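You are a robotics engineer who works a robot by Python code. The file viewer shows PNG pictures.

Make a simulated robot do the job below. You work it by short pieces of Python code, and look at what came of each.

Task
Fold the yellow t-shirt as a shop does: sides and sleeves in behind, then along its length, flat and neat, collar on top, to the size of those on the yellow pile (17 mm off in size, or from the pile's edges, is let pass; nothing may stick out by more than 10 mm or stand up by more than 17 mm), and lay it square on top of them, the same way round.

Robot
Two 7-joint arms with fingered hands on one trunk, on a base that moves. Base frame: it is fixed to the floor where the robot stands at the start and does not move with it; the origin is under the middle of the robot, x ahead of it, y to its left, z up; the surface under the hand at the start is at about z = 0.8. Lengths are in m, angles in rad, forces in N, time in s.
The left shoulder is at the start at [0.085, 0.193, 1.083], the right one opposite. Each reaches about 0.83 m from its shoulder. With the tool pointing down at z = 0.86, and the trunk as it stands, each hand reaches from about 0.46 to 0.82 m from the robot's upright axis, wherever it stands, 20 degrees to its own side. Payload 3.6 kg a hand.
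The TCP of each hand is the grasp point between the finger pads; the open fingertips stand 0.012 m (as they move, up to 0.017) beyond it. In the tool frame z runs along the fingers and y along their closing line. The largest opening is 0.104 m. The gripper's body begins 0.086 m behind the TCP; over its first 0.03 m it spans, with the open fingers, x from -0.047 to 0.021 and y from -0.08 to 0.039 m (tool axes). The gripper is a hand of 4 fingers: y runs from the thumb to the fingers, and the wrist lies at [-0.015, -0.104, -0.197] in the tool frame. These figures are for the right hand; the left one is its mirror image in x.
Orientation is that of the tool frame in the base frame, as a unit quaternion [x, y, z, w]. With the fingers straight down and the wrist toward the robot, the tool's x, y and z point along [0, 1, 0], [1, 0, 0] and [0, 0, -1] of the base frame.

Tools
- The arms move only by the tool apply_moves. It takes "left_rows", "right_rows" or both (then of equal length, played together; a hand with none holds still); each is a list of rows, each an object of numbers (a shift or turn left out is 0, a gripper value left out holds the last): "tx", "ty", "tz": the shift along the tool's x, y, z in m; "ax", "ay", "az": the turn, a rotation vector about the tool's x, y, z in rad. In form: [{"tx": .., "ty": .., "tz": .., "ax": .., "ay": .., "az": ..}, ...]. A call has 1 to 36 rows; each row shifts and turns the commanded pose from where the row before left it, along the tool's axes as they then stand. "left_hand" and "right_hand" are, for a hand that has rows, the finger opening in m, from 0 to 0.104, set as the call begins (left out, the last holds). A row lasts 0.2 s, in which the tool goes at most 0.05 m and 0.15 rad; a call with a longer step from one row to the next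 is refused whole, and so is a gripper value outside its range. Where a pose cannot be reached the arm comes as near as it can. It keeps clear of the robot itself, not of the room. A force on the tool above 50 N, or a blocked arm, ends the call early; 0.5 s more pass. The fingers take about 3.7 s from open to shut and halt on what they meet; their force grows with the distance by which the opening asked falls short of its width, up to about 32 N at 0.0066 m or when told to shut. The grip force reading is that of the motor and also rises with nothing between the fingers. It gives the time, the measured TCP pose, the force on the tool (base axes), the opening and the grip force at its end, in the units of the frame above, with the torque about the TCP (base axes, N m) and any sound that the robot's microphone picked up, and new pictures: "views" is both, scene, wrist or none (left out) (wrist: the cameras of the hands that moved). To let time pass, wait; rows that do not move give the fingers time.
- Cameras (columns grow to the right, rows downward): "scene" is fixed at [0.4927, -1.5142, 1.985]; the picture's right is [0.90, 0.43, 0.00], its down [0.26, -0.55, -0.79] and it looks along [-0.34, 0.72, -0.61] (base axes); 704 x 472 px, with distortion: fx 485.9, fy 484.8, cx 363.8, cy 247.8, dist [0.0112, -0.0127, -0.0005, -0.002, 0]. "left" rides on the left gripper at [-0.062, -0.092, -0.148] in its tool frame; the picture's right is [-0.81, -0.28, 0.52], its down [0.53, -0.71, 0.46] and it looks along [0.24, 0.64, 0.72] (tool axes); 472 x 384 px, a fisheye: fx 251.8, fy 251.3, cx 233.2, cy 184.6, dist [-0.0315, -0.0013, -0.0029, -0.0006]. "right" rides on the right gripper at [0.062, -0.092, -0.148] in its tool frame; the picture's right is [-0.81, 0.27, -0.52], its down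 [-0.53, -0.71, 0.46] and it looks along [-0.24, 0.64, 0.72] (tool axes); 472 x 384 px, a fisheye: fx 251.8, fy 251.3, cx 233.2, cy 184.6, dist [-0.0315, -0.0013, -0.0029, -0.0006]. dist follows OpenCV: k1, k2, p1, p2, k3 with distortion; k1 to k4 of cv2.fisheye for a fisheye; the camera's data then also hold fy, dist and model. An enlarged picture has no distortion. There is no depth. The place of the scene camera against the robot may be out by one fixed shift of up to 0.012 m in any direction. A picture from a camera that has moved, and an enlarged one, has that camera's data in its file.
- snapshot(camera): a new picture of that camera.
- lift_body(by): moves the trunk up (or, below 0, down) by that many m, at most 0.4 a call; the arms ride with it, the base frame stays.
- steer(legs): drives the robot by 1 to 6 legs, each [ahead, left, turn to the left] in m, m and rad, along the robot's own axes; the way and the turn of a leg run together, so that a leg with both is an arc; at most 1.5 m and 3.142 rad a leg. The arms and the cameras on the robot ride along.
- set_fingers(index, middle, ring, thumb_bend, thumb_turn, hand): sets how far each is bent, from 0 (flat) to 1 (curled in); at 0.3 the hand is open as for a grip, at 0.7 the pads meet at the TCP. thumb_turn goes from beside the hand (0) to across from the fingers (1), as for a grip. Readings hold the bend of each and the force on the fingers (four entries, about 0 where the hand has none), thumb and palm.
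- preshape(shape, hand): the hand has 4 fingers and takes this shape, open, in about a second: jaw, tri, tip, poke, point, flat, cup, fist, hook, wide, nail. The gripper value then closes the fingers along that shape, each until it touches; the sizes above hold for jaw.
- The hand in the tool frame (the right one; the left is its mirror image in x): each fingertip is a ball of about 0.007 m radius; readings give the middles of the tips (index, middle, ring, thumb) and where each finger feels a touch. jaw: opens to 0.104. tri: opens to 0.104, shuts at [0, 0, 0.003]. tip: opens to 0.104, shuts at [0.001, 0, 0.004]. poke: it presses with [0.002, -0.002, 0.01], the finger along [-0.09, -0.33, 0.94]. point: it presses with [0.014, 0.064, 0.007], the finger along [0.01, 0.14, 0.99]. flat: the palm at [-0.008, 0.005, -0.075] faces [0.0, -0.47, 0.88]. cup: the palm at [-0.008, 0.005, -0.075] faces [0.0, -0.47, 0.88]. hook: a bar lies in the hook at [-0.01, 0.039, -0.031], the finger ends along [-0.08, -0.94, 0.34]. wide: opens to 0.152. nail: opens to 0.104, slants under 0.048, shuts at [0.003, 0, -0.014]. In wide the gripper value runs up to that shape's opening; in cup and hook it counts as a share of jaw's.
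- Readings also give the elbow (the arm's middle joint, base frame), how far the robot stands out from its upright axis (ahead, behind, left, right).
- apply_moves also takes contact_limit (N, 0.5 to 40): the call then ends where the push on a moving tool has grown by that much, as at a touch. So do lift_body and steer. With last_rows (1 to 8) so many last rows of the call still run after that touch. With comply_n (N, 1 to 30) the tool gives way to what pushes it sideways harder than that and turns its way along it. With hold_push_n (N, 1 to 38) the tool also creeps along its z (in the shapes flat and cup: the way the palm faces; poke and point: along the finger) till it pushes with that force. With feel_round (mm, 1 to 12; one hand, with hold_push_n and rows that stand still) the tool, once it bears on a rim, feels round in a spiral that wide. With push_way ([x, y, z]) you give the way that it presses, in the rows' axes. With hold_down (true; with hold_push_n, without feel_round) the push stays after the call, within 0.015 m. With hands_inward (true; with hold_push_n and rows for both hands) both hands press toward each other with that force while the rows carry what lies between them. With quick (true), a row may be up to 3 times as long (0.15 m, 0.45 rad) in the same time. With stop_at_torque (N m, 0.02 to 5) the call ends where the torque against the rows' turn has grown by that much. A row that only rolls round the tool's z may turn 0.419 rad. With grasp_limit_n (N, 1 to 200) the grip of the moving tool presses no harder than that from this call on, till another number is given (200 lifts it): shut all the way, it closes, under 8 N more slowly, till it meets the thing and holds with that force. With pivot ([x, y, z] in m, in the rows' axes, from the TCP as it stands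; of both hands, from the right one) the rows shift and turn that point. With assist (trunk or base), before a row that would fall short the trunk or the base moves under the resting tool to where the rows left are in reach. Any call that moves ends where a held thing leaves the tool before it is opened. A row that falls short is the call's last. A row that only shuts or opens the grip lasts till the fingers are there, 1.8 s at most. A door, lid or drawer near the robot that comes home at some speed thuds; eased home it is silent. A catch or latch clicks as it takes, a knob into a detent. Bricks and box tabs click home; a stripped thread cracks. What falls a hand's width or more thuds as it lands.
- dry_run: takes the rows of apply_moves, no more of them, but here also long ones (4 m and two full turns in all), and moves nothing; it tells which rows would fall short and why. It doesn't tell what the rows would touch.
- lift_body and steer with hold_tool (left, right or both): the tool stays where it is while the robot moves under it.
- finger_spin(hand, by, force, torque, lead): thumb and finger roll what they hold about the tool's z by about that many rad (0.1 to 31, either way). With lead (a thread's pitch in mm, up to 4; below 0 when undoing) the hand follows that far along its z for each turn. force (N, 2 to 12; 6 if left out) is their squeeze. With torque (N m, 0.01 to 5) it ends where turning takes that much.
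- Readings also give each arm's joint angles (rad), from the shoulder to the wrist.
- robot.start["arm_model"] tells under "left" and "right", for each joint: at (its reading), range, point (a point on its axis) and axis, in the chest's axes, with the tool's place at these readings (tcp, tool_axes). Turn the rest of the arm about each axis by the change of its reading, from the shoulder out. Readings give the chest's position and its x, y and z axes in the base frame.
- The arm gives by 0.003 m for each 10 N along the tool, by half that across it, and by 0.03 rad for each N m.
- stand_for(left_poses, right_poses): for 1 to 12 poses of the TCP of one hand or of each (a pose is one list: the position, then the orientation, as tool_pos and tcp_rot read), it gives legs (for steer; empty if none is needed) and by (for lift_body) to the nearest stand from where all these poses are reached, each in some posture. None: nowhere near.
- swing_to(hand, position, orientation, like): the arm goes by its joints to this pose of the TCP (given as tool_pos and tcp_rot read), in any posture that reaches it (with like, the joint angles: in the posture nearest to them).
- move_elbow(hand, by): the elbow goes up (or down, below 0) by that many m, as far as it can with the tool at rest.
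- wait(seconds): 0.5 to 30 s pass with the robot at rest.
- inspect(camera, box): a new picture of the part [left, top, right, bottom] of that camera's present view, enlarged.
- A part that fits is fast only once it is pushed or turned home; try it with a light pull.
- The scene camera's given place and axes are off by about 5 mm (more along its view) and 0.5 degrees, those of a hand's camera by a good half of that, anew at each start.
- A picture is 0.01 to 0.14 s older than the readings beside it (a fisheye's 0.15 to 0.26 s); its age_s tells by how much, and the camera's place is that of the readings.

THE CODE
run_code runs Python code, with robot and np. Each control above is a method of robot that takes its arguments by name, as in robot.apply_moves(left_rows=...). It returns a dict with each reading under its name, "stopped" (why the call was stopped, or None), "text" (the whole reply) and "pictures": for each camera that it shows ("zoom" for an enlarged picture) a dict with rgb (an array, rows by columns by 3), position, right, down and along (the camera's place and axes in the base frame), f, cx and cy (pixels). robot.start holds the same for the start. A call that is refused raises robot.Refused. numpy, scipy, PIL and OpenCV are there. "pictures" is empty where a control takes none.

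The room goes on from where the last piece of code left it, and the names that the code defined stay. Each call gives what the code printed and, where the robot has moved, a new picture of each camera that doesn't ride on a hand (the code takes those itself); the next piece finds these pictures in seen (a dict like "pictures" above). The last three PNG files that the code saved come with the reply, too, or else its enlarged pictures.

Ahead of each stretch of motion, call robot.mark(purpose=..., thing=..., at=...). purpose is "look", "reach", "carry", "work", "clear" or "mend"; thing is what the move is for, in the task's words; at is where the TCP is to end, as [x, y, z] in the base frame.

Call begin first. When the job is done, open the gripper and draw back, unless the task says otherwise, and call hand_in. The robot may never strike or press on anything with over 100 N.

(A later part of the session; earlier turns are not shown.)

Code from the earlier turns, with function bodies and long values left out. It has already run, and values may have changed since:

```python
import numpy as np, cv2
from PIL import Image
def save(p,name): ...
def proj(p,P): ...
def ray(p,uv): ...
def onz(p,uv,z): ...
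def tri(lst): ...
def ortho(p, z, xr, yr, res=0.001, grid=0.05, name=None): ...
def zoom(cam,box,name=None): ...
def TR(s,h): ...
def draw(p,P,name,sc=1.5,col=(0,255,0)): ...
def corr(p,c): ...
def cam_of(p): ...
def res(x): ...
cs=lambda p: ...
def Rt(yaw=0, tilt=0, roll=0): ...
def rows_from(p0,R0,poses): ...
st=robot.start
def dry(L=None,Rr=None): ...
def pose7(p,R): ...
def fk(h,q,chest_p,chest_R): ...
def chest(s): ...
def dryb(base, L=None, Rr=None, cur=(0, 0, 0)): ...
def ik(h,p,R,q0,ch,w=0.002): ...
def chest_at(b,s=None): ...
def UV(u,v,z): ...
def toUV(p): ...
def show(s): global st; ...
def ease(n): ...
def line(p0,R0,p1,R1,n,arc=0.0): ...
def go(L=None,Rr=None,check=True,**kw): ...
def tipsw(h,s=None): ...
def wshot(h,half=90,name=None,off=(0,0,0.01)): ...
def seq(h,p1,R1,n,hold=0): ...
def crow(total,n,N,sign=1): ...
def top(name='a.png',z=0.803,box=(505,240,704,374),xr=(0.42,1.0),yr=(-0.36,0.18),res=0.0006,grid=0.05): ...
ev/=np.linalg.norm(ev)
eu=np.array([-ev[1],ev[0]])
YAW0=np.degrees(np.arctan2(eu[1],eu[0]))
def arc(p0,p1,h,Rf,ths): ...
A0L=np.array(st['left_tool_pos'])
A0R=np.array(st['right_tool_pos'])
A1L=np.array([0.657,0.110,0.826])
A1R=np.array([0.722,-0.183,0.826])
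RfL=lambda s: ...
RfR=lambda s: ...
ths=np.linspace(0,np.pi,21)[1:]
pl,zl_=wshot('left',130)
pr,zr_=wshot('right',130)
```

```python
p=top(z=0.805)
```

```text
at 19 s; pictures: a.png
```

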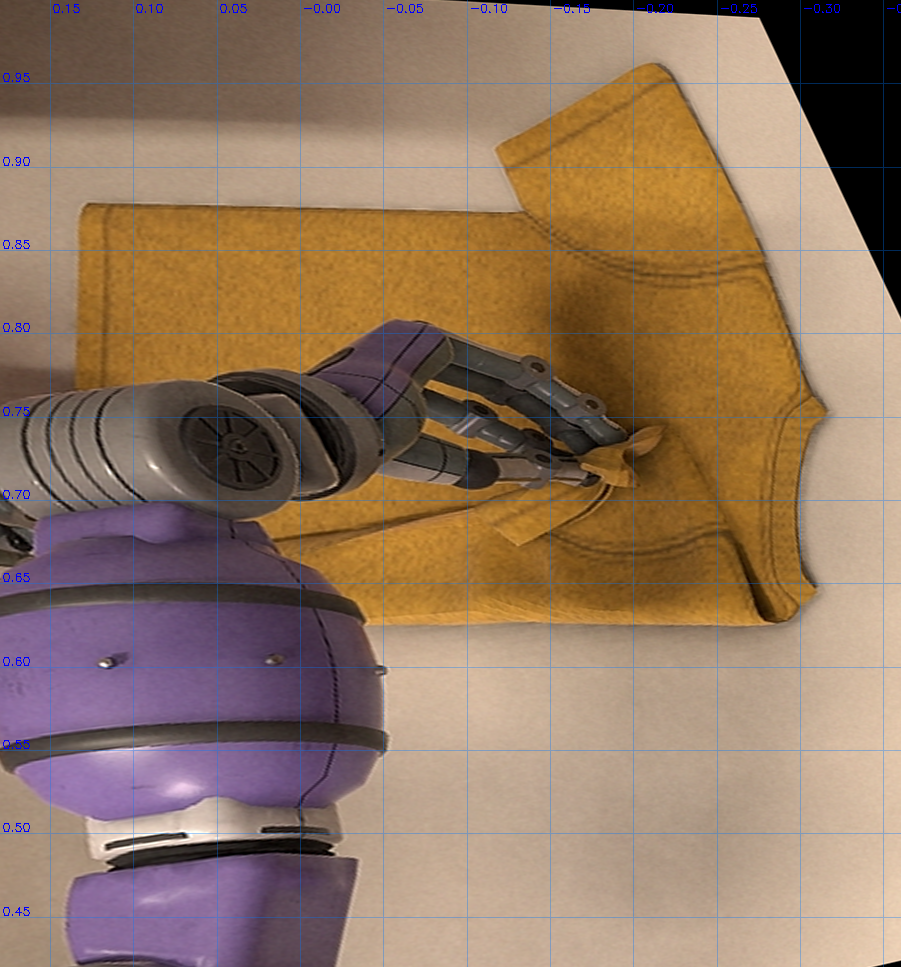

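```python
robot.mark(purpose='work',thing='set the near fold of the yellow t-shirt on its line',at=[0.699,-0.186,0.827])
p0,R0=TR(st,'right')
s=go(None,line(p0,R0,[0.699,-0.186,0.827],Rt(30,-15),6,arc=0.014))
p=top(z=0.805)
pr,zr_=wshot('right',130,'b.png')
```

```text
stopped None t 20.2
left [0.6571 0.1096 0.8253] F [0.1, -0.5, 0.0] op 0.0 g 31.8 ff [0.1, 0.0, 0.1, 0.0, 0.1, 0.0] elb [0.389, 0.257, 1.047] q [2.023, 0.3, -1.398, 0.892, 1.269, -1.419, 0.574]
right [ 0.6989 -0.1862  0.8278] F [0.3, 0.1, 0.4] op 0.0 g 32.2 ff [0.0, 0.1, 0.0, 0.0, 0.1, 0.0] elb [0.38, -0.288, 1.039] q [1.976, 0.396, -1.237, 0.749, 1.347, -1.243, -0.222]
["right joints allow a turn about the tool's z of: [1.396, -0.175]", 'robot x, y, heading: [-0.0045, 0.0049, 0.001]', 'stands out: [0.77, 0.28, 0.33, 0.36]', 'chest position: [0.0679, 0.0, 1.0941]']
at 21 s; pictures: scene, a.png, b.png
```

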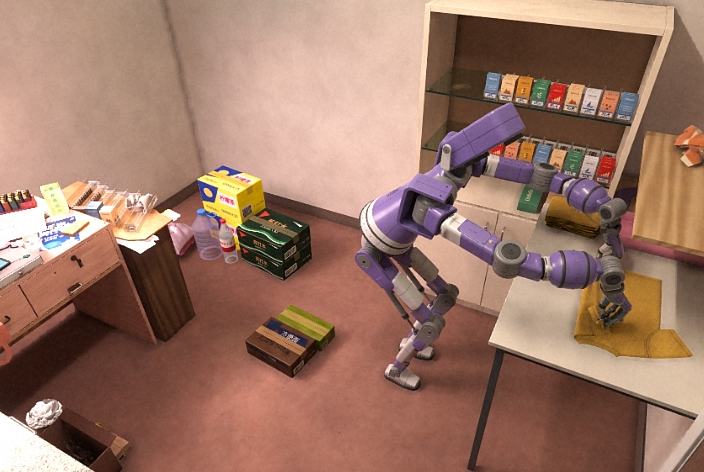

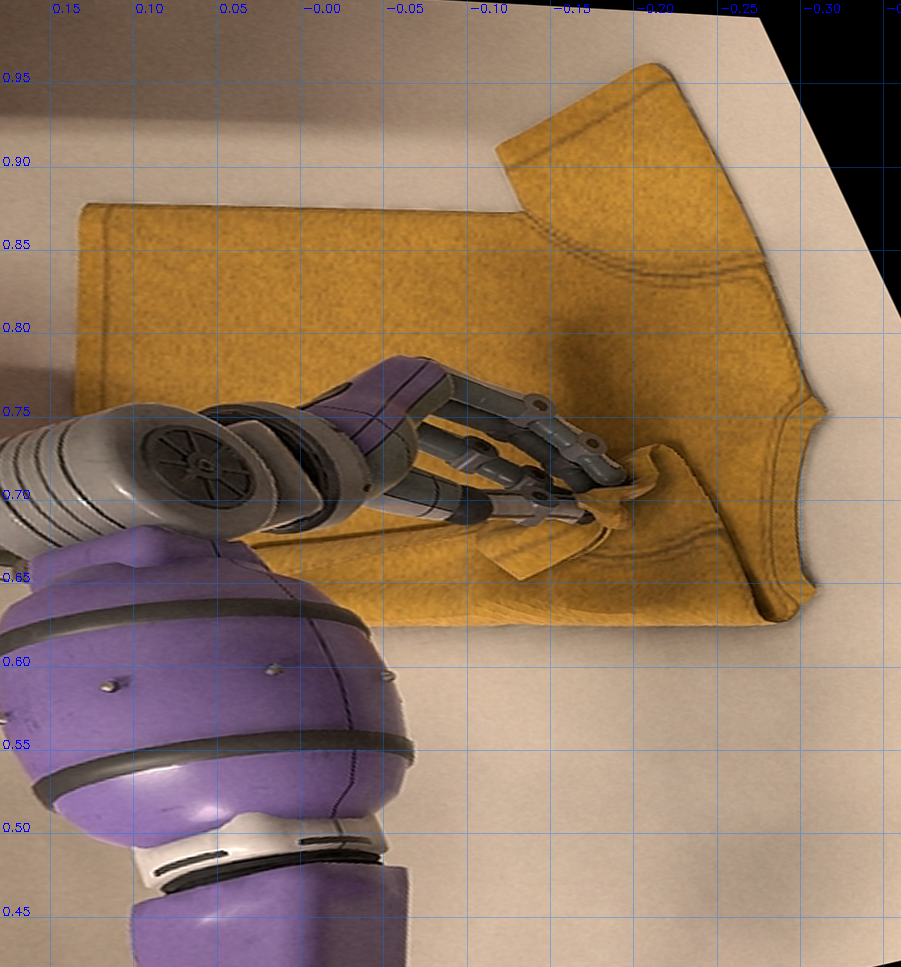

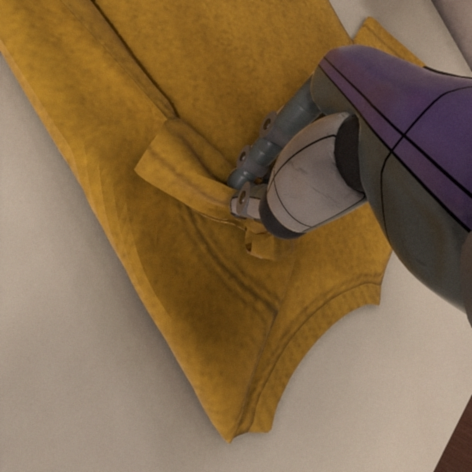

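```python
robot.mark(purpose='mend',thing='near fold of the yellow t-shirt, too far in at the shoulder',at=[0.696,-0.188,0.826])
p0,R0=TR(st,'right')
path=[]
for th in np.radians([165,150,135,120,105,92,85]):
    s_=th/np.pi; path.append((np.array([0.613-0.090*np.cos(th),-0.185,0.818+0.090*np.sin(th)]),Rt(-30*np.cos(th),2-17*s_,-14*np.sin(th))))
path.append(path[-1])
for th in np.radians([95,108,121,134,146,158,169,180]):
    s_=th/np.pi; path.append((np.array([0.610-0.086*np.cos(th),-0.185-0.003*(2*s_-1),0.826+0.076*np.sin(th)]),Rt(-30*np.cos(th),2-17*s_,-14*np.sin(th))))
s=go(None,path)
p=top(z=0.805)
pr,zr_=wshot('right',130,'b.png')
pl=robot.snapshot(camera='left')['pictures']['left']; ortho(pl,0.806,(0.5,0.9),(-0.36,0.18),res=0.0008,name='c.png');
```

```text
stopped None t 24.3
left [0.6571 0.1096 0.8254] F [-0.1, -0.5, 0.2] op 0.0 g 32.1 ff [0.0, 0.0, 0.0, 0.0, 0.0, 0.0] elb [0.389, 0.258, 1.047] q [2.025, 0.3, -1.398, 0.894, 1.269, -1.421, 0.576]
right [ 0.6956 -0.1875  0.8263] F [0.2, 0.0, 0.6] op 0.0 g 31.8 ff [0.1, 0.0, 0.0, 0.0, 0.0, 0.0] elb [0.379, -0.293, 1.04] q [1.984, 0.414, -1.276, 0.775, 1.375, -1.237, -0.199]
["right joints allow a turn about the tool's z of: [1.396, -0.175]", 'robot x, y, heading: [-0.0045, 0.0049, 0.001]', 'stands out: [0.77, 0.28, 0.33, 0.36]', 'chest position: [0.068, 0.0, 1.0933]']
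at 24 s; pictures: scene, a.png, b.png, c.png
```

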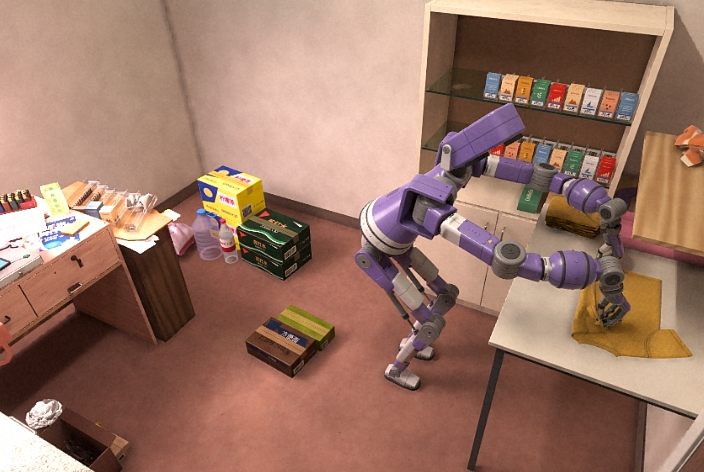

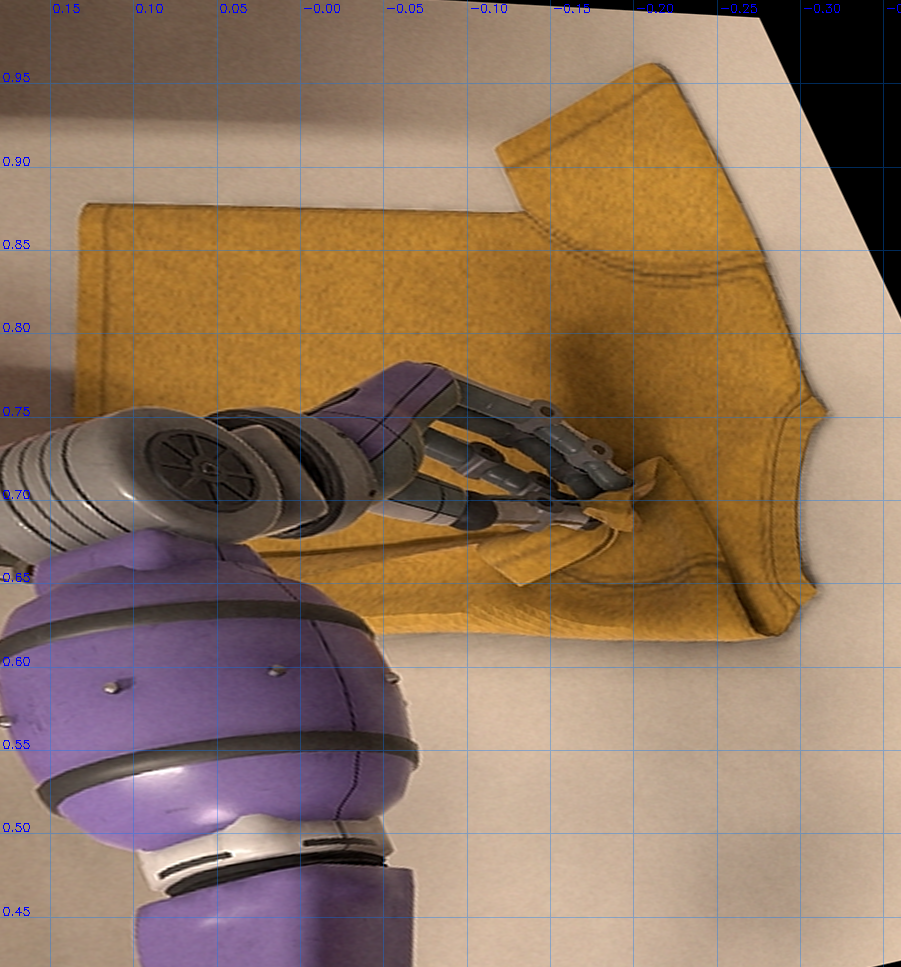

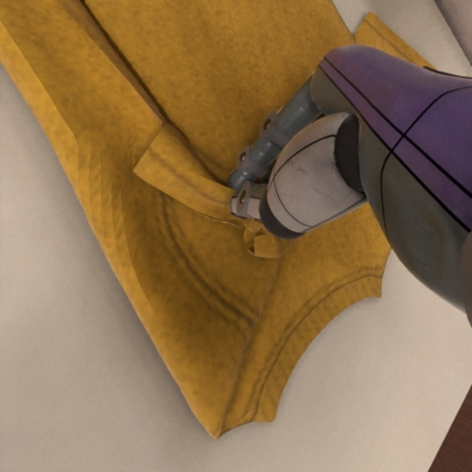

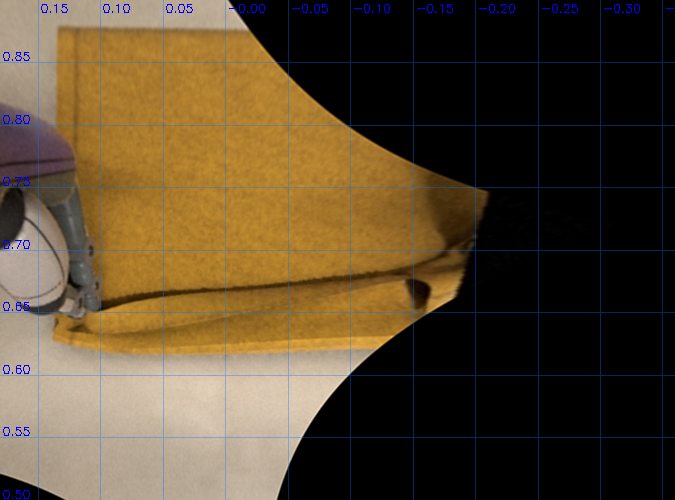

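```python
robot.mark(purpose='clear',thing='near flap of the yellow t-shirt',at=[0.715,-0.178,0.832])
s=go(seq('left',[0.675,0.110,0.831],Rt(YAW0,-12),6),seq('right',[0.714,-0.178,0.831],Rt(25,-6),6),left_hand=0.03,right_hand=0.03)
pl,zl_=wshot('left',130); pr,zr_=wshot('right',130)
Image.fromarray(np.hstack([zl_['rgb'],zr_['rgb']])).save('b.png')
zoom('scene',[535,240,675,370],'c.png');
```

```text
stopped None t 25.9
left [0.675  0.1095 0.8313] F [-0.3, -0.2, 0.1] op 0.0311 g 0.0 ff [0.0, 0.0, 0.0, 0.1, 0.0, 0.0] elb [0.379, 0.294, 1.046] q [2.023, 0.422, -1.445, 1.145, 1.15, -1.253, 0.738]
right [ 0.7147 -0.1786  0.8303] F [-0.1, -0.2, 0.1] op 0.0318 g 0.0 ff [0.0, 0.0, 0.0, 0.0, 0.0, 0.0] elb [0.37, -0.312, 1.034] q [1.963, 0.482, -1.295, 0.904, 1.349, -1.073, -0.051]
["left joints allow a turn about the tool's z of: [1.047, -1.047]", "right joints allow a turn about the tool's z of: [1.396, -0.349]", 'robot x, y, heading: [-0.0045, 0.0049, 0.001]', 'stands out: [0.78, 0.28, 0.36, 0.38]', 'chest position: [0.0679, 0.0, 1.0935]']
at 26 s; pictures: scene, b.png, c.png
```

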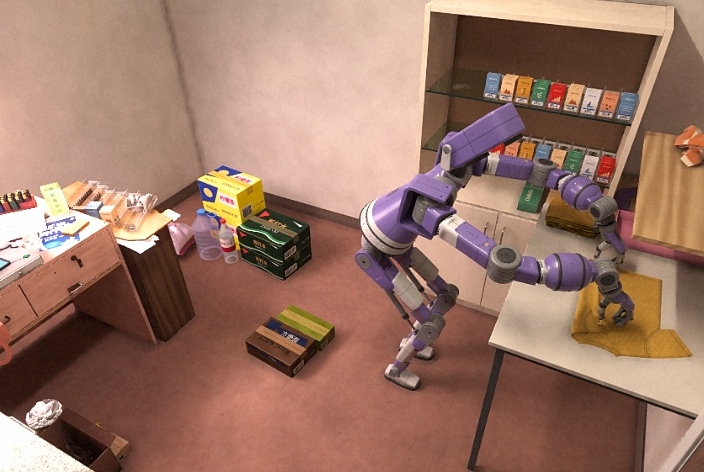

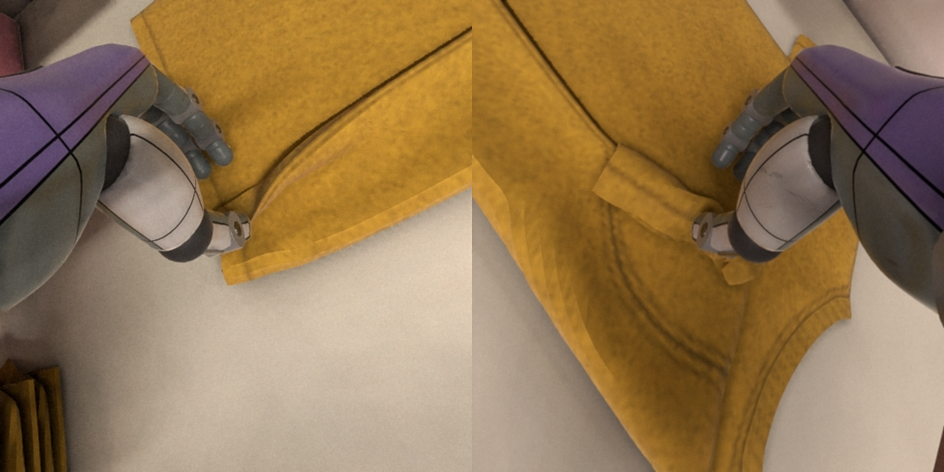

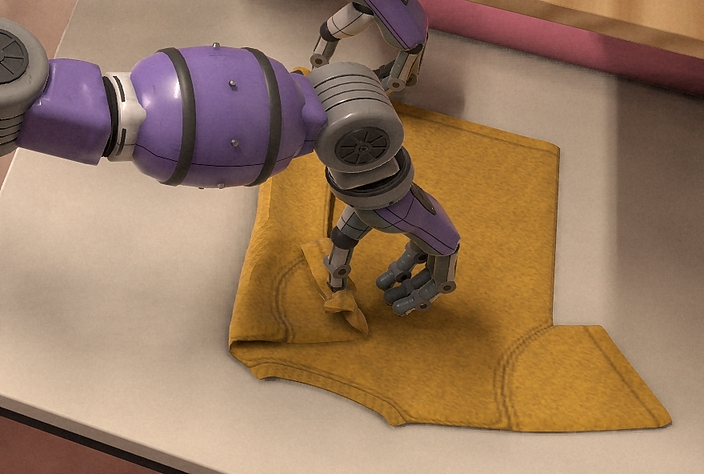

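```python
robot.mark(purpose='work',thing='brush the near flap of the yellow t-shirt flat',at=[0.772,-0.16,0.831])
s=go(seq('left',[0.722,0.112,0.831],Rt(YAW0,2),7),seq('right',[0.772,-0.162,0.831],Rt(15,6),7))
pl,zl_=wshot('left',130); pr,zr_=wshot('right',130)
Image.fromarray(np.hstack([zl_['rgb'],zr_['rgb']])).save('b.png')
zoom('scene',[535,240,675,370],'c.png');
```

```text
stopped None t 27.7
left [0.7222 0.1131 0.8308] F [-0.3, 0.0, 0.0] op 0.0311 g 0.1 ff [0.1, 0.0, 0.0, 0.1, 0.1, 0.0] elb [0.376, 0.297, 1.036] q [1.988, 0.433, -1.457, 1.161, 0.925, -1.054, 0.843]
right [ 0.7719 -0.1616  0.8309] F [-0.1, -0.4, -0.1] op 0.0318 g 0.1 ff [0.1, 0.0, 0.0, 0.0, 0.1, 0.1] elb [0.378, -0.287, 1.025] q [1.937, 0.396, -1.285, 0.801, 1.175, -0.831, 0.166]
["left joints allow a turn about the tool's z of: [1.047, -1.047]", "right joints allow a turn about the tool's z of: [1.047, -0.349]", 'robot x, y, heading: [-0.0045, 0.0049, 0.001]', 'stands out: [0.83, 0.28, 0.37, 0.36]', 'chest position: [0.068, 0.0002, 1.0935]']
at 28 s; pictures: scene, b.png, c.png
```

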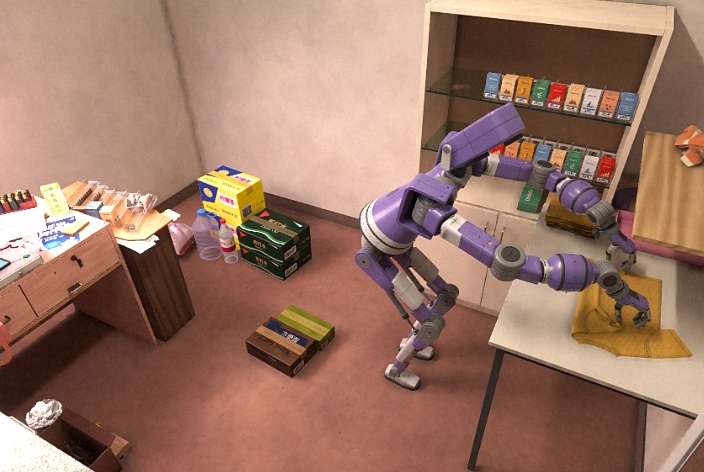

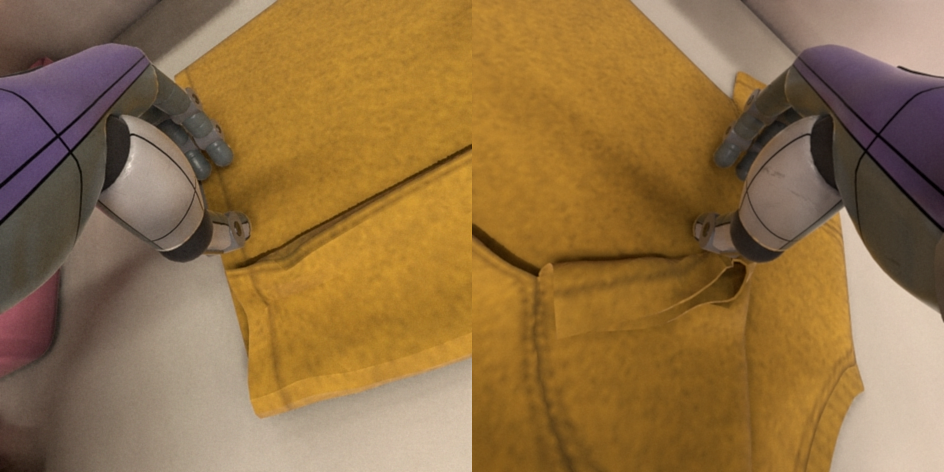

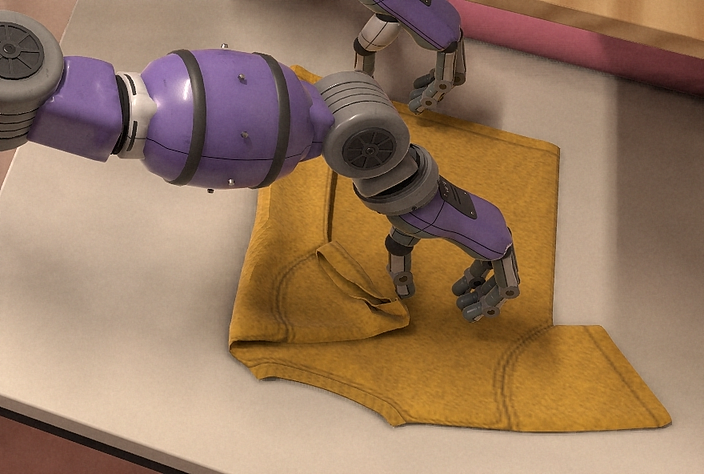

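```python
zA=cs(zoom('scene',[585,300,635,345],'a.png'))
pr=robot.snapshot(camera='right')['pictures']['right']
c=proj(pr,np.array([0.72,-0.17,0.81])); print(c)
zB=zoom('right',[int(c[0]-75),int(c[1]-75),int(c[0]+75),int(c[1]+75)],'b.png')
ortho(pr,0.812,(0.58,0.84),(-0.32,-0.02),res=0.0004,grid=0.02,name='c.png');
```

```text
[191.8326 296.0214]
at 28 s; pictures: a.png, b.png, c.png
```

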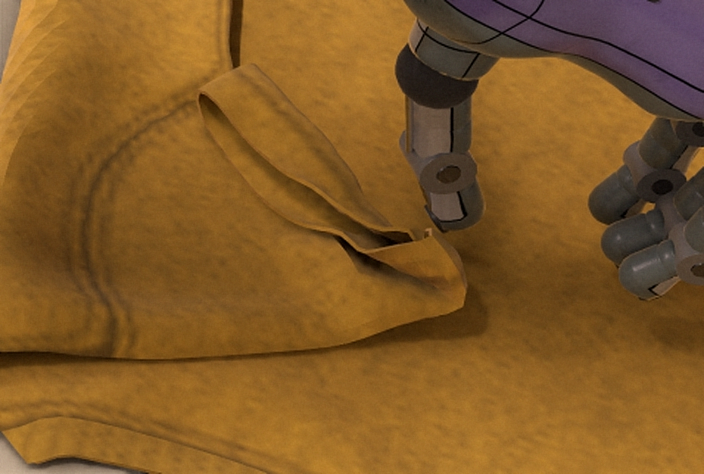

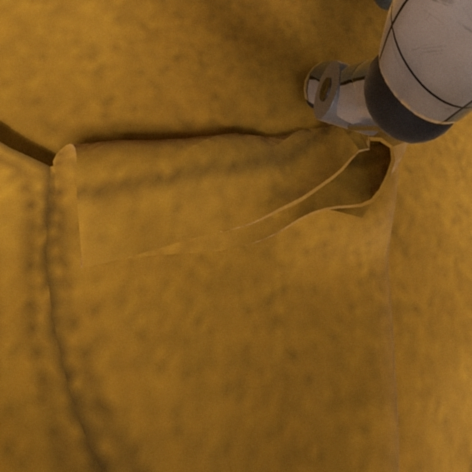

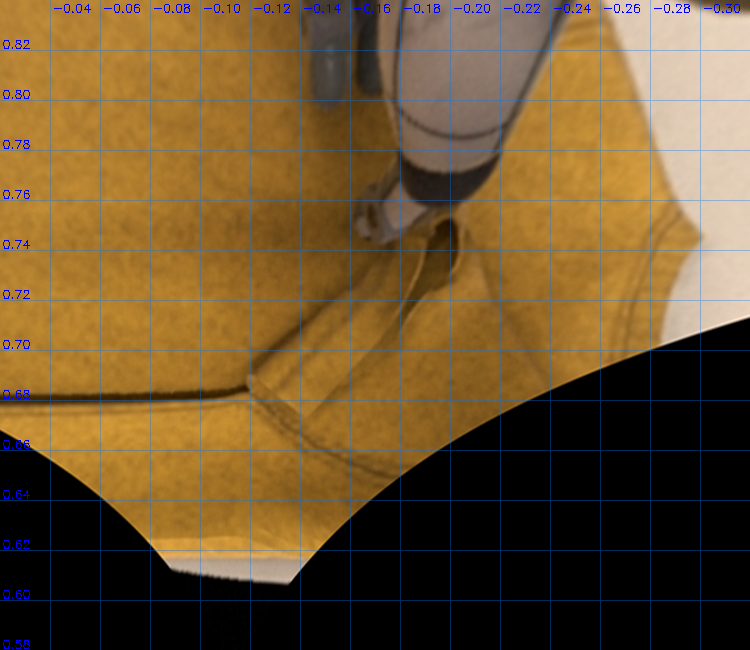

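```python
for n,a,b in [('low corner',(200,97),(83,266)),('tip',(428,232),(378,140)),('pit',(250,64),(68,146)),('fold',(345,238),(330,209))]:
    print(n,tri([(zA,a),(zB,b)]))
pl=robot.snapshot(camera='left')['pictures']['left']; c=proj(pl,np.array([0.70,-0.15,0.81])); print(c)
zC=zoom('left',[int(c[0]-45),int(c[1]-45),min(472,int(c[0]+45)),int(c[1]+45)],'a.png')
```

```text
low corner (array([ 0.6736, -0.1421,  0.8183]), [np.float64(0.0013), np.float64(0.0013)])
tip (array([ 0.7409, -0.1882,  0.8303]), [np.float64(0.0002), np.float64(0.0002)])
pit (array([ 0.6878, -0.12  ,  0.8188]), [np.float64(0.0), np.float64(0.0)])
fold (array([ 0.72  , -0.1888,  0.8189]), [np.float64(0.0007), np.float64(0.0007)])
[484.2246  94.9477]
at 28 s; pictures: a.png
```

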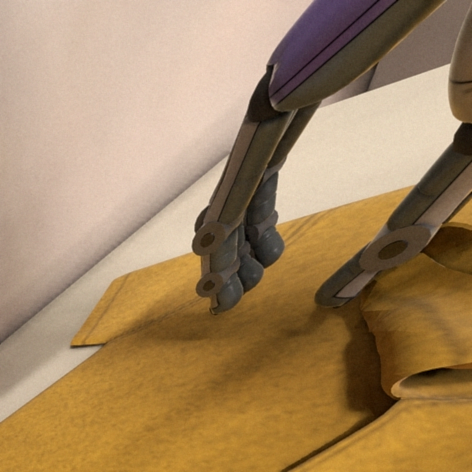

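```python
robot.mark(purpose='mend',thing='turned-back cuff of the near sleeve',at=[0.727,-0.12,0.83])
p0,R0=TR(st,'right'); n=np.array([0.77,0.64,0]); Rb=Rt(38,-8)
S0=np.array([0.655,-0.184,0.8245])
path=line(p0,R0,p0+[-0.015,0,0.025],Rt(20,3),2)[:-1]+line(p0+[-0.015,0,0.025],Rt(20,3),S0+[0,0,0.014],Rb,6,arc=0.008)+[(S0+[0,0,0.004],Rb),(S0,Rb)]
path+=[(S0+n*d+[0,0,dz],Rb) for d,dz in [(0.008,0),(0.018,0),(0.028,0),(0.038,0.001),(0.048,0.001),(0.058,0.001),(0.068,0.001),(0.078,0.001),(0.088,0.003),(0.096,0.01)]]
s=go(None,path)
zA=cs(zoom('scene',[575,290,645,355],'a.png'))
pr,zr_=wshot('right',110,'b.png')
```

```text
stopped None t 31.9
left [0.7219 0.1129 0.8306] F [-0.4, 0.0, -0.1] op 0.0311 g 0.0 ff [0.1, 0.0, 0.1, 0.1, 0.0, 0.0] elb [0.376, 0.297, 1.036] q [1.988, 0.433, -1.457, 1.161, 0.925, -1.054, 0.845]
right [ 0.7292 -0.1225  0.835 ] F [0.1, -0.3, -0.2] op 0.0318 g 0.1 ff [0.0, 0.0, 0.1, 0.0, 0.0, 0.0] elb [0.393, -0.233, 1.047] q [2.011, 0.216, -1.23, 0.517, 1.442, -1.129, -0.442]
["right joints allow a turn about the tool's z of: [1.396, 0.0]", 'robot x, y, heading: [-0.0045, 0.0049, 0.001]', 'stands out: [0.8, 0.28, 0.37, 0.3]', 'chest position: [0.0679, 0.0002, 1.0937]']
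at 32 s; pictures: scene, a.png, b.png
```

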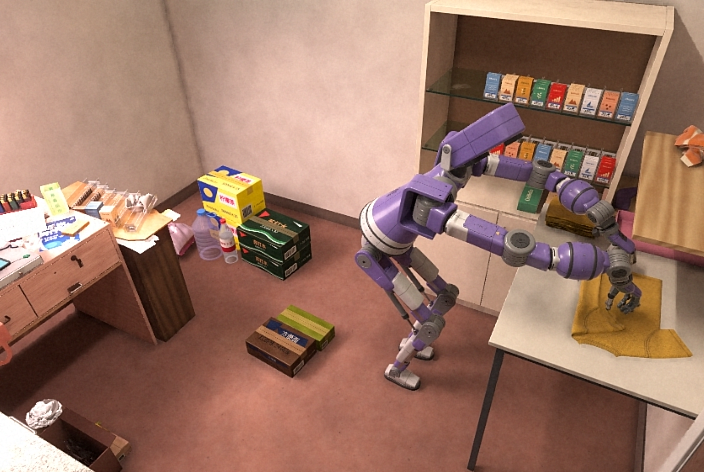

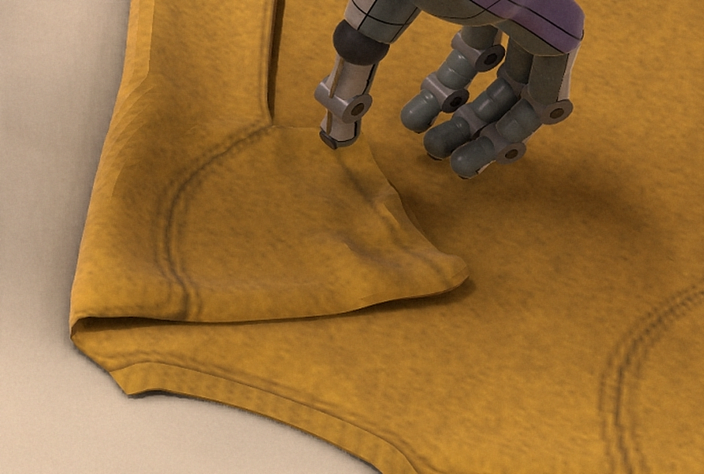

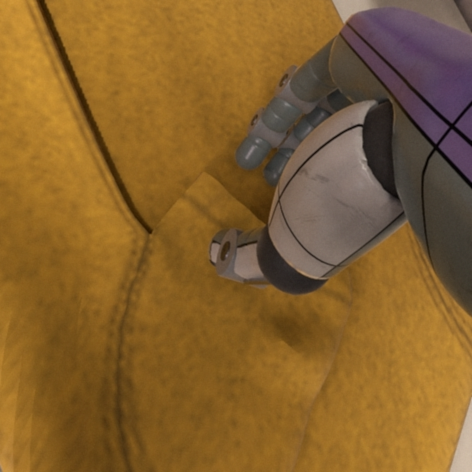

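```python
robot.mark(purpose='reach',thing='far hem corner and far sleeve of the yellow t-shirt',at=[0.93,-0.18,0.86])
s=go(seq('left',[0.655,0.11,0.865],Rt(YAW0,2),5),seq('right',[0.715,-0.175,0.865],Rt(28,2),5),left_hand=0.024,right_hand=0.026)
s=robot.steer(legs=[[0.21,0,0]]); show(s)
p=top(z=0.804)
pl=robot.snapshot(camera='left')['pictures']['left'];pr=robot.snapshot(camera='right')['pictures']['right']
ortho(pl,0.803,(0.58,1.0),(-0.36,0.18),res=0.0008,name='o1.png');ortho(pr,0.803,(0.58,1.0),(-0.36,0.18),res=0.0008,name='o2.png')
Image.fromarray(np.hstack([np.array(Image.open('o1.png')),np.array(Image.open('o2.png'))])).save('b.png')
Image.open('a.png').copy().save('c.png')
```

```text
stopped None t 33.5
left [0.655  0.1102 0.865 ] F [-0.2, 0.0, 0.0] op 0.0226 g 0.1 ff [0.0, 0.0, 0.1, 0.0, 0.1, 0.1] elb [0.356, 0.346, 1.05] q [2.026, 0.606, -1.457, 1.578, 0.887, -1.23, 1.042]
right [ 0.7148 -0.1753  0.8644] F [0.2, -0.2, 0.0] op 0.0278 g 0.0 ff [0.0, 0.1, 0.0, 0.1, 0.1, 0.1] elb [0.354, -0.346, 1.037] q [1.957, 0.6, -1.262, 1.103, 1.356, -0.983, -0.028]
["left joints allow a turn about the tool's z of: [1.745, -1.745]", "right joints allow a turn about the tool's z of: [1.745, -0.524]", 'robot x, y, heading: [-0.0044, 0.0049, 0.001]', 'stands out: [0.78, 0.28, 0.42, 0.42]', 'chest position: [0.0681, 0.0001, 1.0937]']
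stopped None t 35.4
left [0.8625 0.1086 0.8647] F [0.2, 0.0, -0.1] op 0.0226 g 0.0 ff [0.1, 0.0, 0.0, 0.0, 0.1, 0.1] elb [0.563, 0.345, 1.05] q [2.026, 0.604, -1.457, 1.578, 0.887, -1.23, 1.04]
right [ 0.921  -0.1768  0.8638] F [0.1, -0.2, -0.1] op 0.0278 g 0.1 ff [0.0, 0.0, 0.0, 0.1, 0.0, 0.0] elb [0.56, -0.347, 1.037] q [1.957, 0.602, -1.264, 1.108, 1.356, -0.984, -0.026]
['robot x, y, heading: [0.2059, 0.0018, -0.003]', 'stands out: [0.78, 0.28, 0.42, 0.42]', 'chest position: [0.2754, -0.0003, 1.0937]']
at 35 s; pictures: scene, o2.png, b.png, c.png
```

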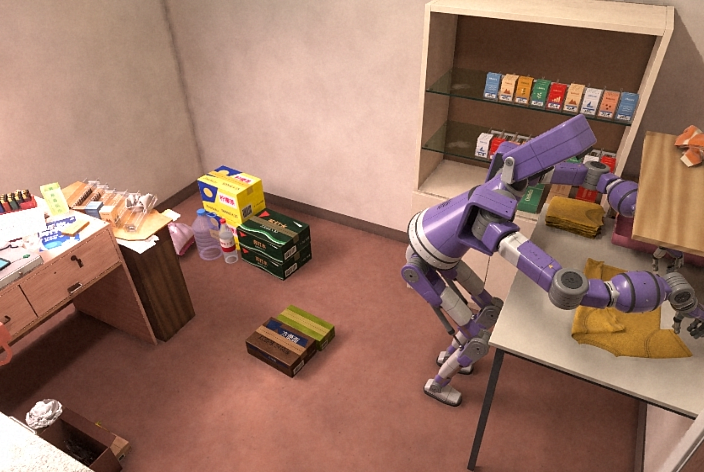

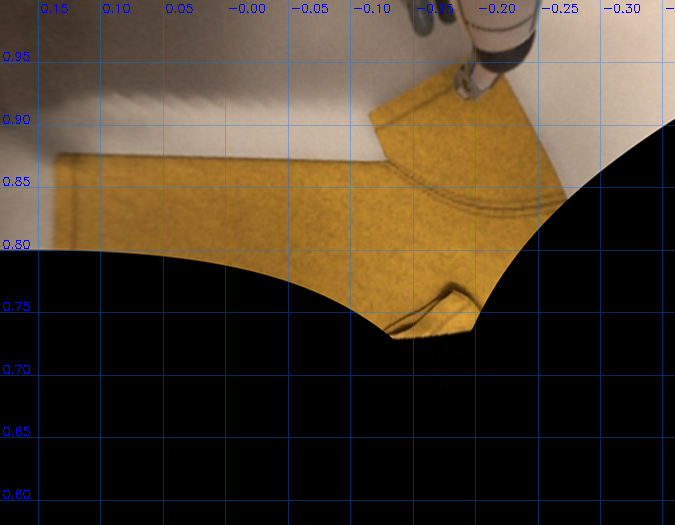

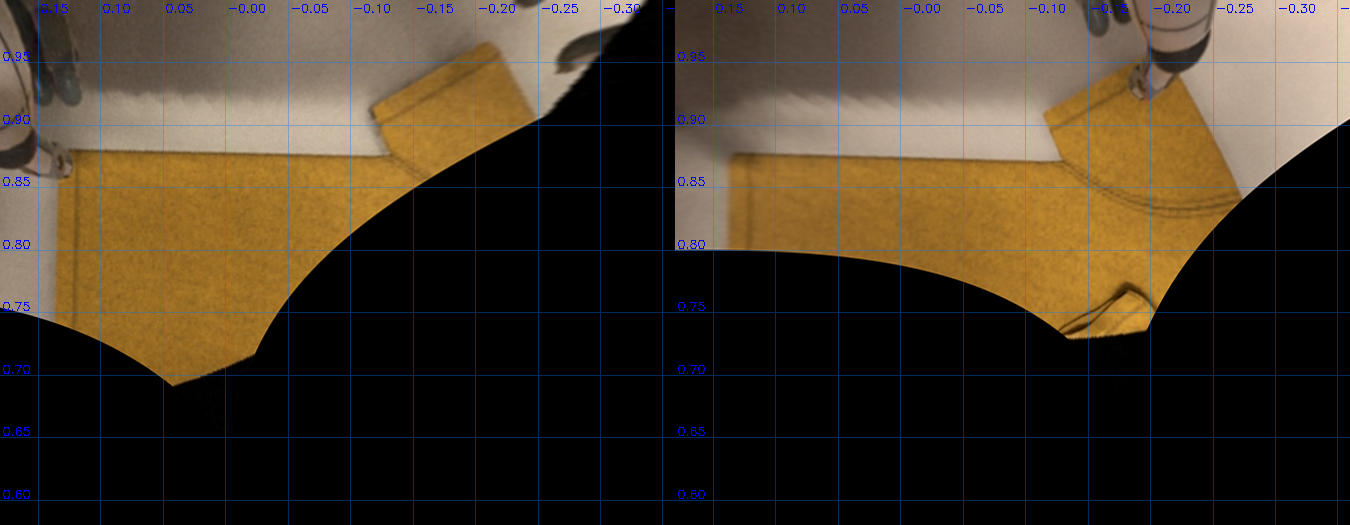

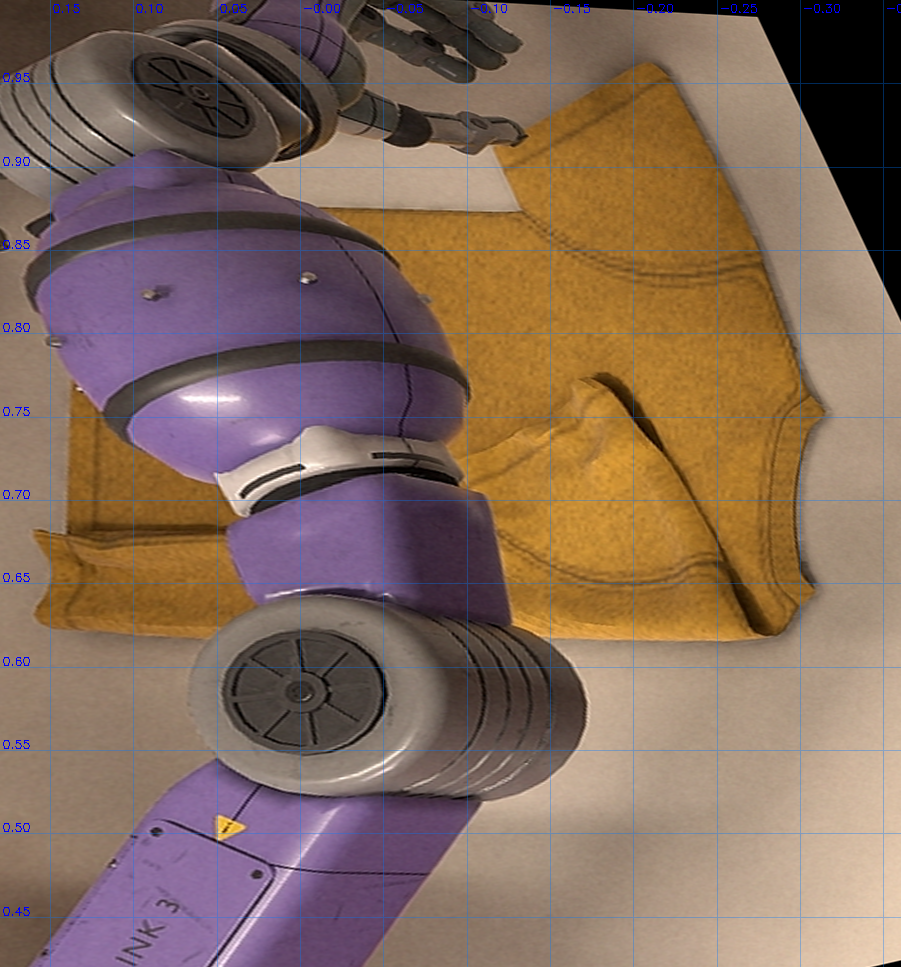

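```python
robot.mark(purpose='reach',thing='far hem corner and far sleeve of the yellow t-shirt',at=[0.919,-0.181,0.813])
s=go(seq('left',[0.8555,0.109,0.819],Rt(YAW0,2),5),seq('right',[0.919,-0.181,0.819],Rt(29,2),5))
still=lambda n:[dict(tx=0.0) for i in range(n)]
s=robot.apply_moves(left_rows=still(5),right_rows=still(5),hold_push_n=7); show(s)
print(tipsw('left'),tipsw('right'))
pl,zl_=wshot('left',80); pr,zr_=wshot('right',80)
Image.fromarray(np.hstack([zl_['rgb'],zr_['rgb']])).save('b.png')
```

```text
stopped None t 36.9
left [0.8555 0.1087 0.8195] F [-0.1, -0.2, 0.2] op 0.0226 g 0.1 ff [0.0, 0.0, 0.0, 0.0, 0.1, 0.0] elb [0.559, 0.347, 1.026] q [1.939, 0.611, -1.477, 1.588, 0.799, -1.178, 1.087]
right [ 0.919  -0.1811  0.8185] F [0.1, -0.4, 0.0] op 0.0278 g 0.1 ff [0.0, 0.1, 0.0, 0.1, 0.0, 0.0] elb [0.557, -0.346, 1.014] q [1.871, 0.597, -1.255, 1.077, 1.351, -0.911, -0.087]
["left joints allow a turn about the tool's z of: [1.745, -1.745]", "right joints allow a turn about the tool's z of: [1.745, -0.524]", 'robot x, y, heading: [0.2064, 0.0018, -0.003]', 'stands out: [0.78, 0.28, 0.42, 0.42]', 'chest position: [0.2753, -0.0003, 1.0938]']
stopped None t 38.4
left [0.856  0.1089 0.8138] F [-1.6, -0.6, 6.6] op 0.0229 g 0.0 ff [0.0, 0.1, 0.1, 0.1, 0.0, 0.0] elb [0.559, 0.346, 1.023] q [1.927, 0.607, -1.477, 1.578, 0.791, -1.168, 1.087]
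right [ 0.9193 -0.1801  0.8117] F [0.6, -0.2, 4.0] op 0.0207 g 3.4 ff [0.0, 0.0, 0.0, 0.0, 0.1, 0.0] elb [0.557, -0.344, 1.01] q [1.857, 0.59, -1.253, 1.066, 1.347, -0.895, -0.094]
["left joints allow a turn about the tool's z of: [1.745, -1.745]", "right joints allow a turn about the tool's z of: [1.745, -0.524]", 'robot x, y, heading: [0.2064, 0.0018, -0.003]', 'stands out: [0.77, 0.28, 0.42, 0.42]', 'chest position: [0.2744, -0.0003, 1.0938]']
[[0.8751 0.1025 0.81  ]
 [0.8751 0.1192 0.8107]
 [0.8771 0.1367 0.8148]
 [0.8358 0.1093 0.8103]] [[ 0.9294 -0.1682  0.8091]
 [ 0.9384 -0.1822  0.8083]
 [ 0.9456 -0.1961  0.8114]
 [ 0.9108 -0.1835  0.8118]]
at 38 s; pictures: scene, b.png
```

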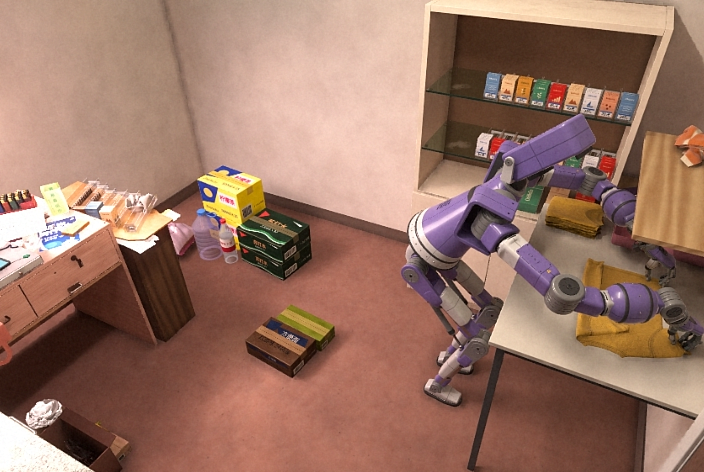

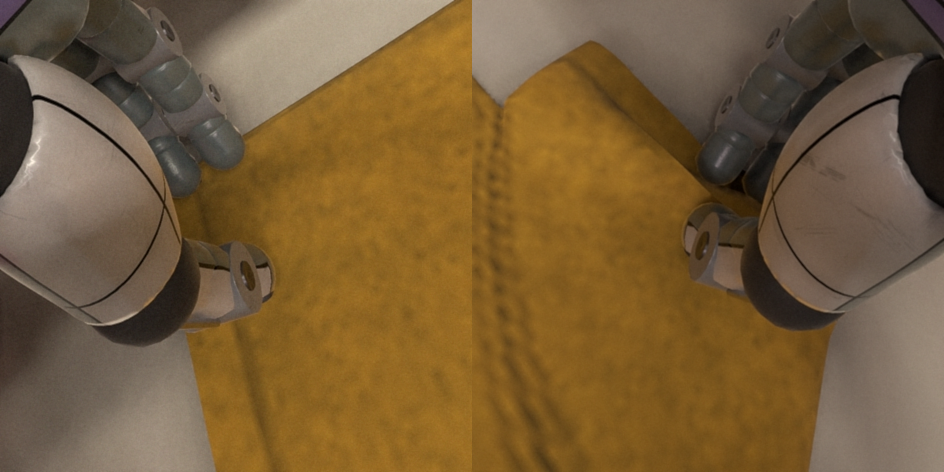

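```python
print(st['right_fingertips'],st['right_bend'])
robot.mark(purpose='work',thing='pinch the far edge of the yellow t-shirt',at=[0.914,-0.183,0.812])
s=robot.apply_moves(left_rows=crow(0.012,4,8,-1),right_rows=crow(0.006,3,8,-1),left_hand=0.0,right_hand=0.0,hold_push_n=7); show(s)
print(tipsw('left'),tipsw('right'))
def wpair(half=100,name='b.png'):
    global pl,pr,zl_,zr_
    pl,zl_=wshot('left',half); pr,zr_=wshot('right',half)
    a,b=zl_['rgb'],zr_['rgb']; H=max(a.shape[0],b.shape[0])
    pad=lambda x:np.pad(x,((0,H-x.shape[0]),(0,0),(0,0)))
    Image.fromarray(np.hstack([pad(a),pad(b)])).save(name)
p=top(z=0.804); wpair(100)
```

```text
[[0.0055, 0.0145, 0.0032], [-0.0111, 0.0155, 0.004], [-0.0268, 0.0152, 0.0008], [0.0012, -0.0091, -0.0005]] [0.66, 0.64, 0.64, 0.63, 1.0]
stopped None t 40.6
left [0.8437 0.1092 0.8133] F [-0.4, 0.0, 6.1] op 0.0 g 32.2 ff [0.0, 0.0, 0.0, 0.1, 0.0, 0.0] elb [0.554, 0.353, 1.021] q [1.916, 0.632, -1.475, 1.641, 0.77, -1.189, 1.119]
right [ 0.9147 -0.1826  0.8124] F [0.0, 0.3, 7.5] op 0.0033 g 32.4 ff [0.0, 0.0, 0.0, 0.1, 0.0, 0.0] elb [0.552, -0.35, 1.01] q [1.85, 0.614, -1.25, 1.103, 1.34, -0.892, -0.08]
["left joints allow a turn about the tool's z of: [1.92, -1.92]", "right joints allow a turn about the tool's z of: [1.92, -0.524]", 'robot x, y, heading: [0.2064, 0.0018, -0.003]', 'stands out: [0.76, 0.28, 0.42, 0.42]', 'chest position: [0.2742, -0.0001, 1.0938]']
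[[0.8468 0.1025 0.8099]
 [0.8462 0.1193 0.8095]
 [0.8439 0.1369 0.8132]
 [0.8358 0.1094 0.8101]] [[ 0.9198 -0.1727  0.8088]
 [ 0.9272 -0.1879  0.8086]
 [ 0.9315 -0.2043  0.813 ]
 [ 0.9174 -0.1829  0.8148]]
at 41 s; pictures: scene, a.png, b.png
```

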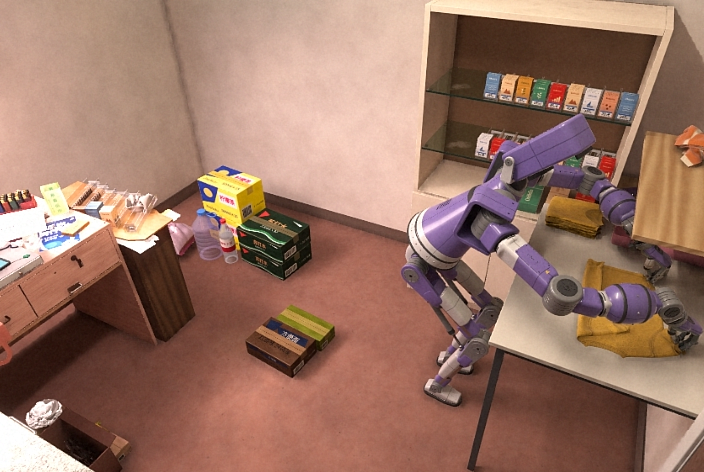

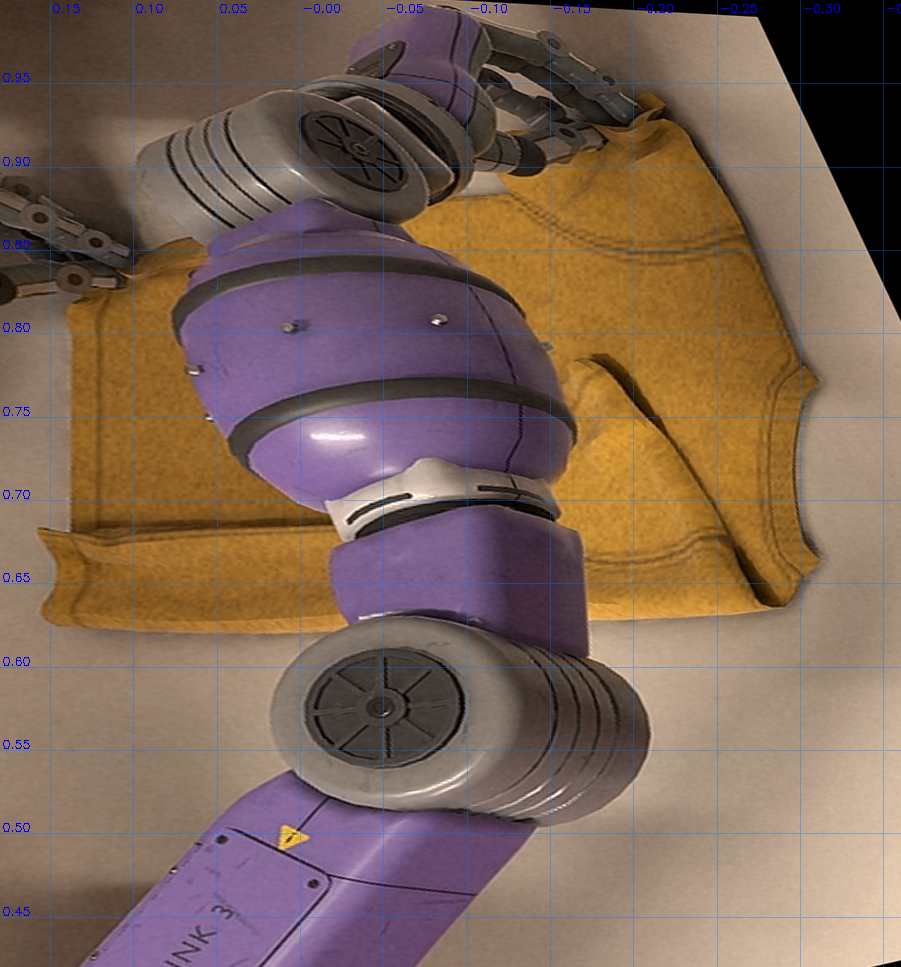

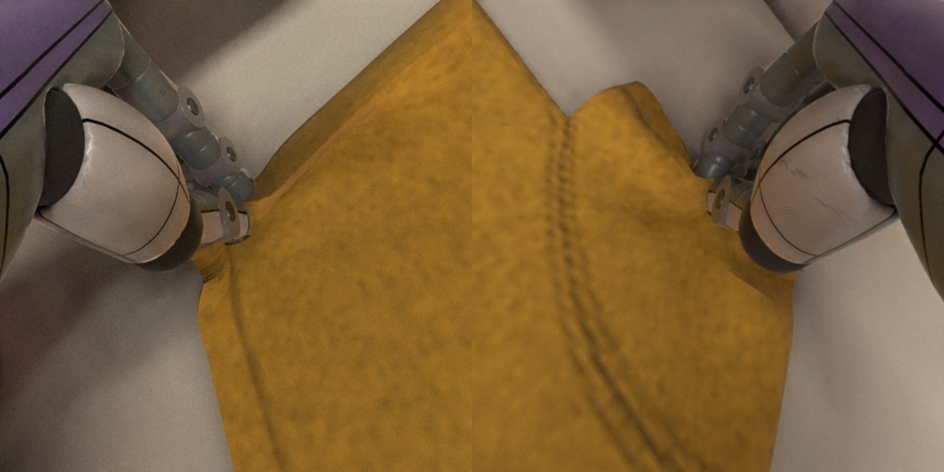

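```python
B0L=np.array(st['left_tool_pos']);B0R=np.array(st['right_tool_pos'])
B1L=np.array([0.770,0.108,0.826]);B1R=np.array([0.724,-0.188,0.834])
RfL=lambda s:Rt(YAW0,2+30*s)
RfR=lambda s:Rt(1.5+27.5*np.cos(np.pi*s),2+30*s,-14*np.sin(np.pi*s))
ths=np.linspace(0,np.pi,21)[1:]
robot.mark(purpose='work',thing='fold the far side and sleeve of the yellow t-shirt in',at=list(B1R))
s=go(arc(B0L,B1L,0.033,RfL,ths),arc(B0R,B1R,0.082,RfR,ths))
def wtop(z=0.806,xr=(0.56,0.88),yr=(-0.36,0.18),name='c.png',res=0.0008):
    ims=[]
    for h in('left','right'):
        q=robot.snapshot(camera=h)['pictures'][h]; ortho(q,z,xr,yr,res=res,name='/tmp/o.png'); ims.append(np.array(Image.open('/tmp/o.png')))
    Image.fromarray(np.vstack(ims)).save(name)
p=top(z=0.805); wpair(130); wtop()
```

```text
stopped None t 45.2
left [0.7694 0.1075 0.8225] F [0.2, 0.0, 0.5] op 0.0 g 32.4 ff [0.0, 0.0, 0.0, 0.1, 0.0, 0.1] elb [0.499, 0.402, 0.975] q [1.677, 0.829, -1.567, 2.189, -0.11, -1.344, 1.587]
right [ 0.7238 -0.1886  0.8301] F [-0.6, -0.2, -0.7] op 0.0015 g 31.9 ff [0.1, 0.1, 0.0, 0.1, 0.1, 0.0] elb [0.492, -0.4, 0.959] q [1.595, 0.813, -1.511, 2.299, -0.126, -1.908, 1.7]
["left joints allow a turn about the tool's z of: [1.396, -1.92]", "right joints allow a turn about the tool's z of: [0.175, -5.411]", 'robot x, y, heading: [0.2064, 0.0018, -0.003]', 'stands out: [0.59, 0.28, 0.46, 0.46]', 'chest position: [0.2752, -0.0002, 1.0939]']
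at 45 s; pictures: scene, b.png, o.png, c.png
```

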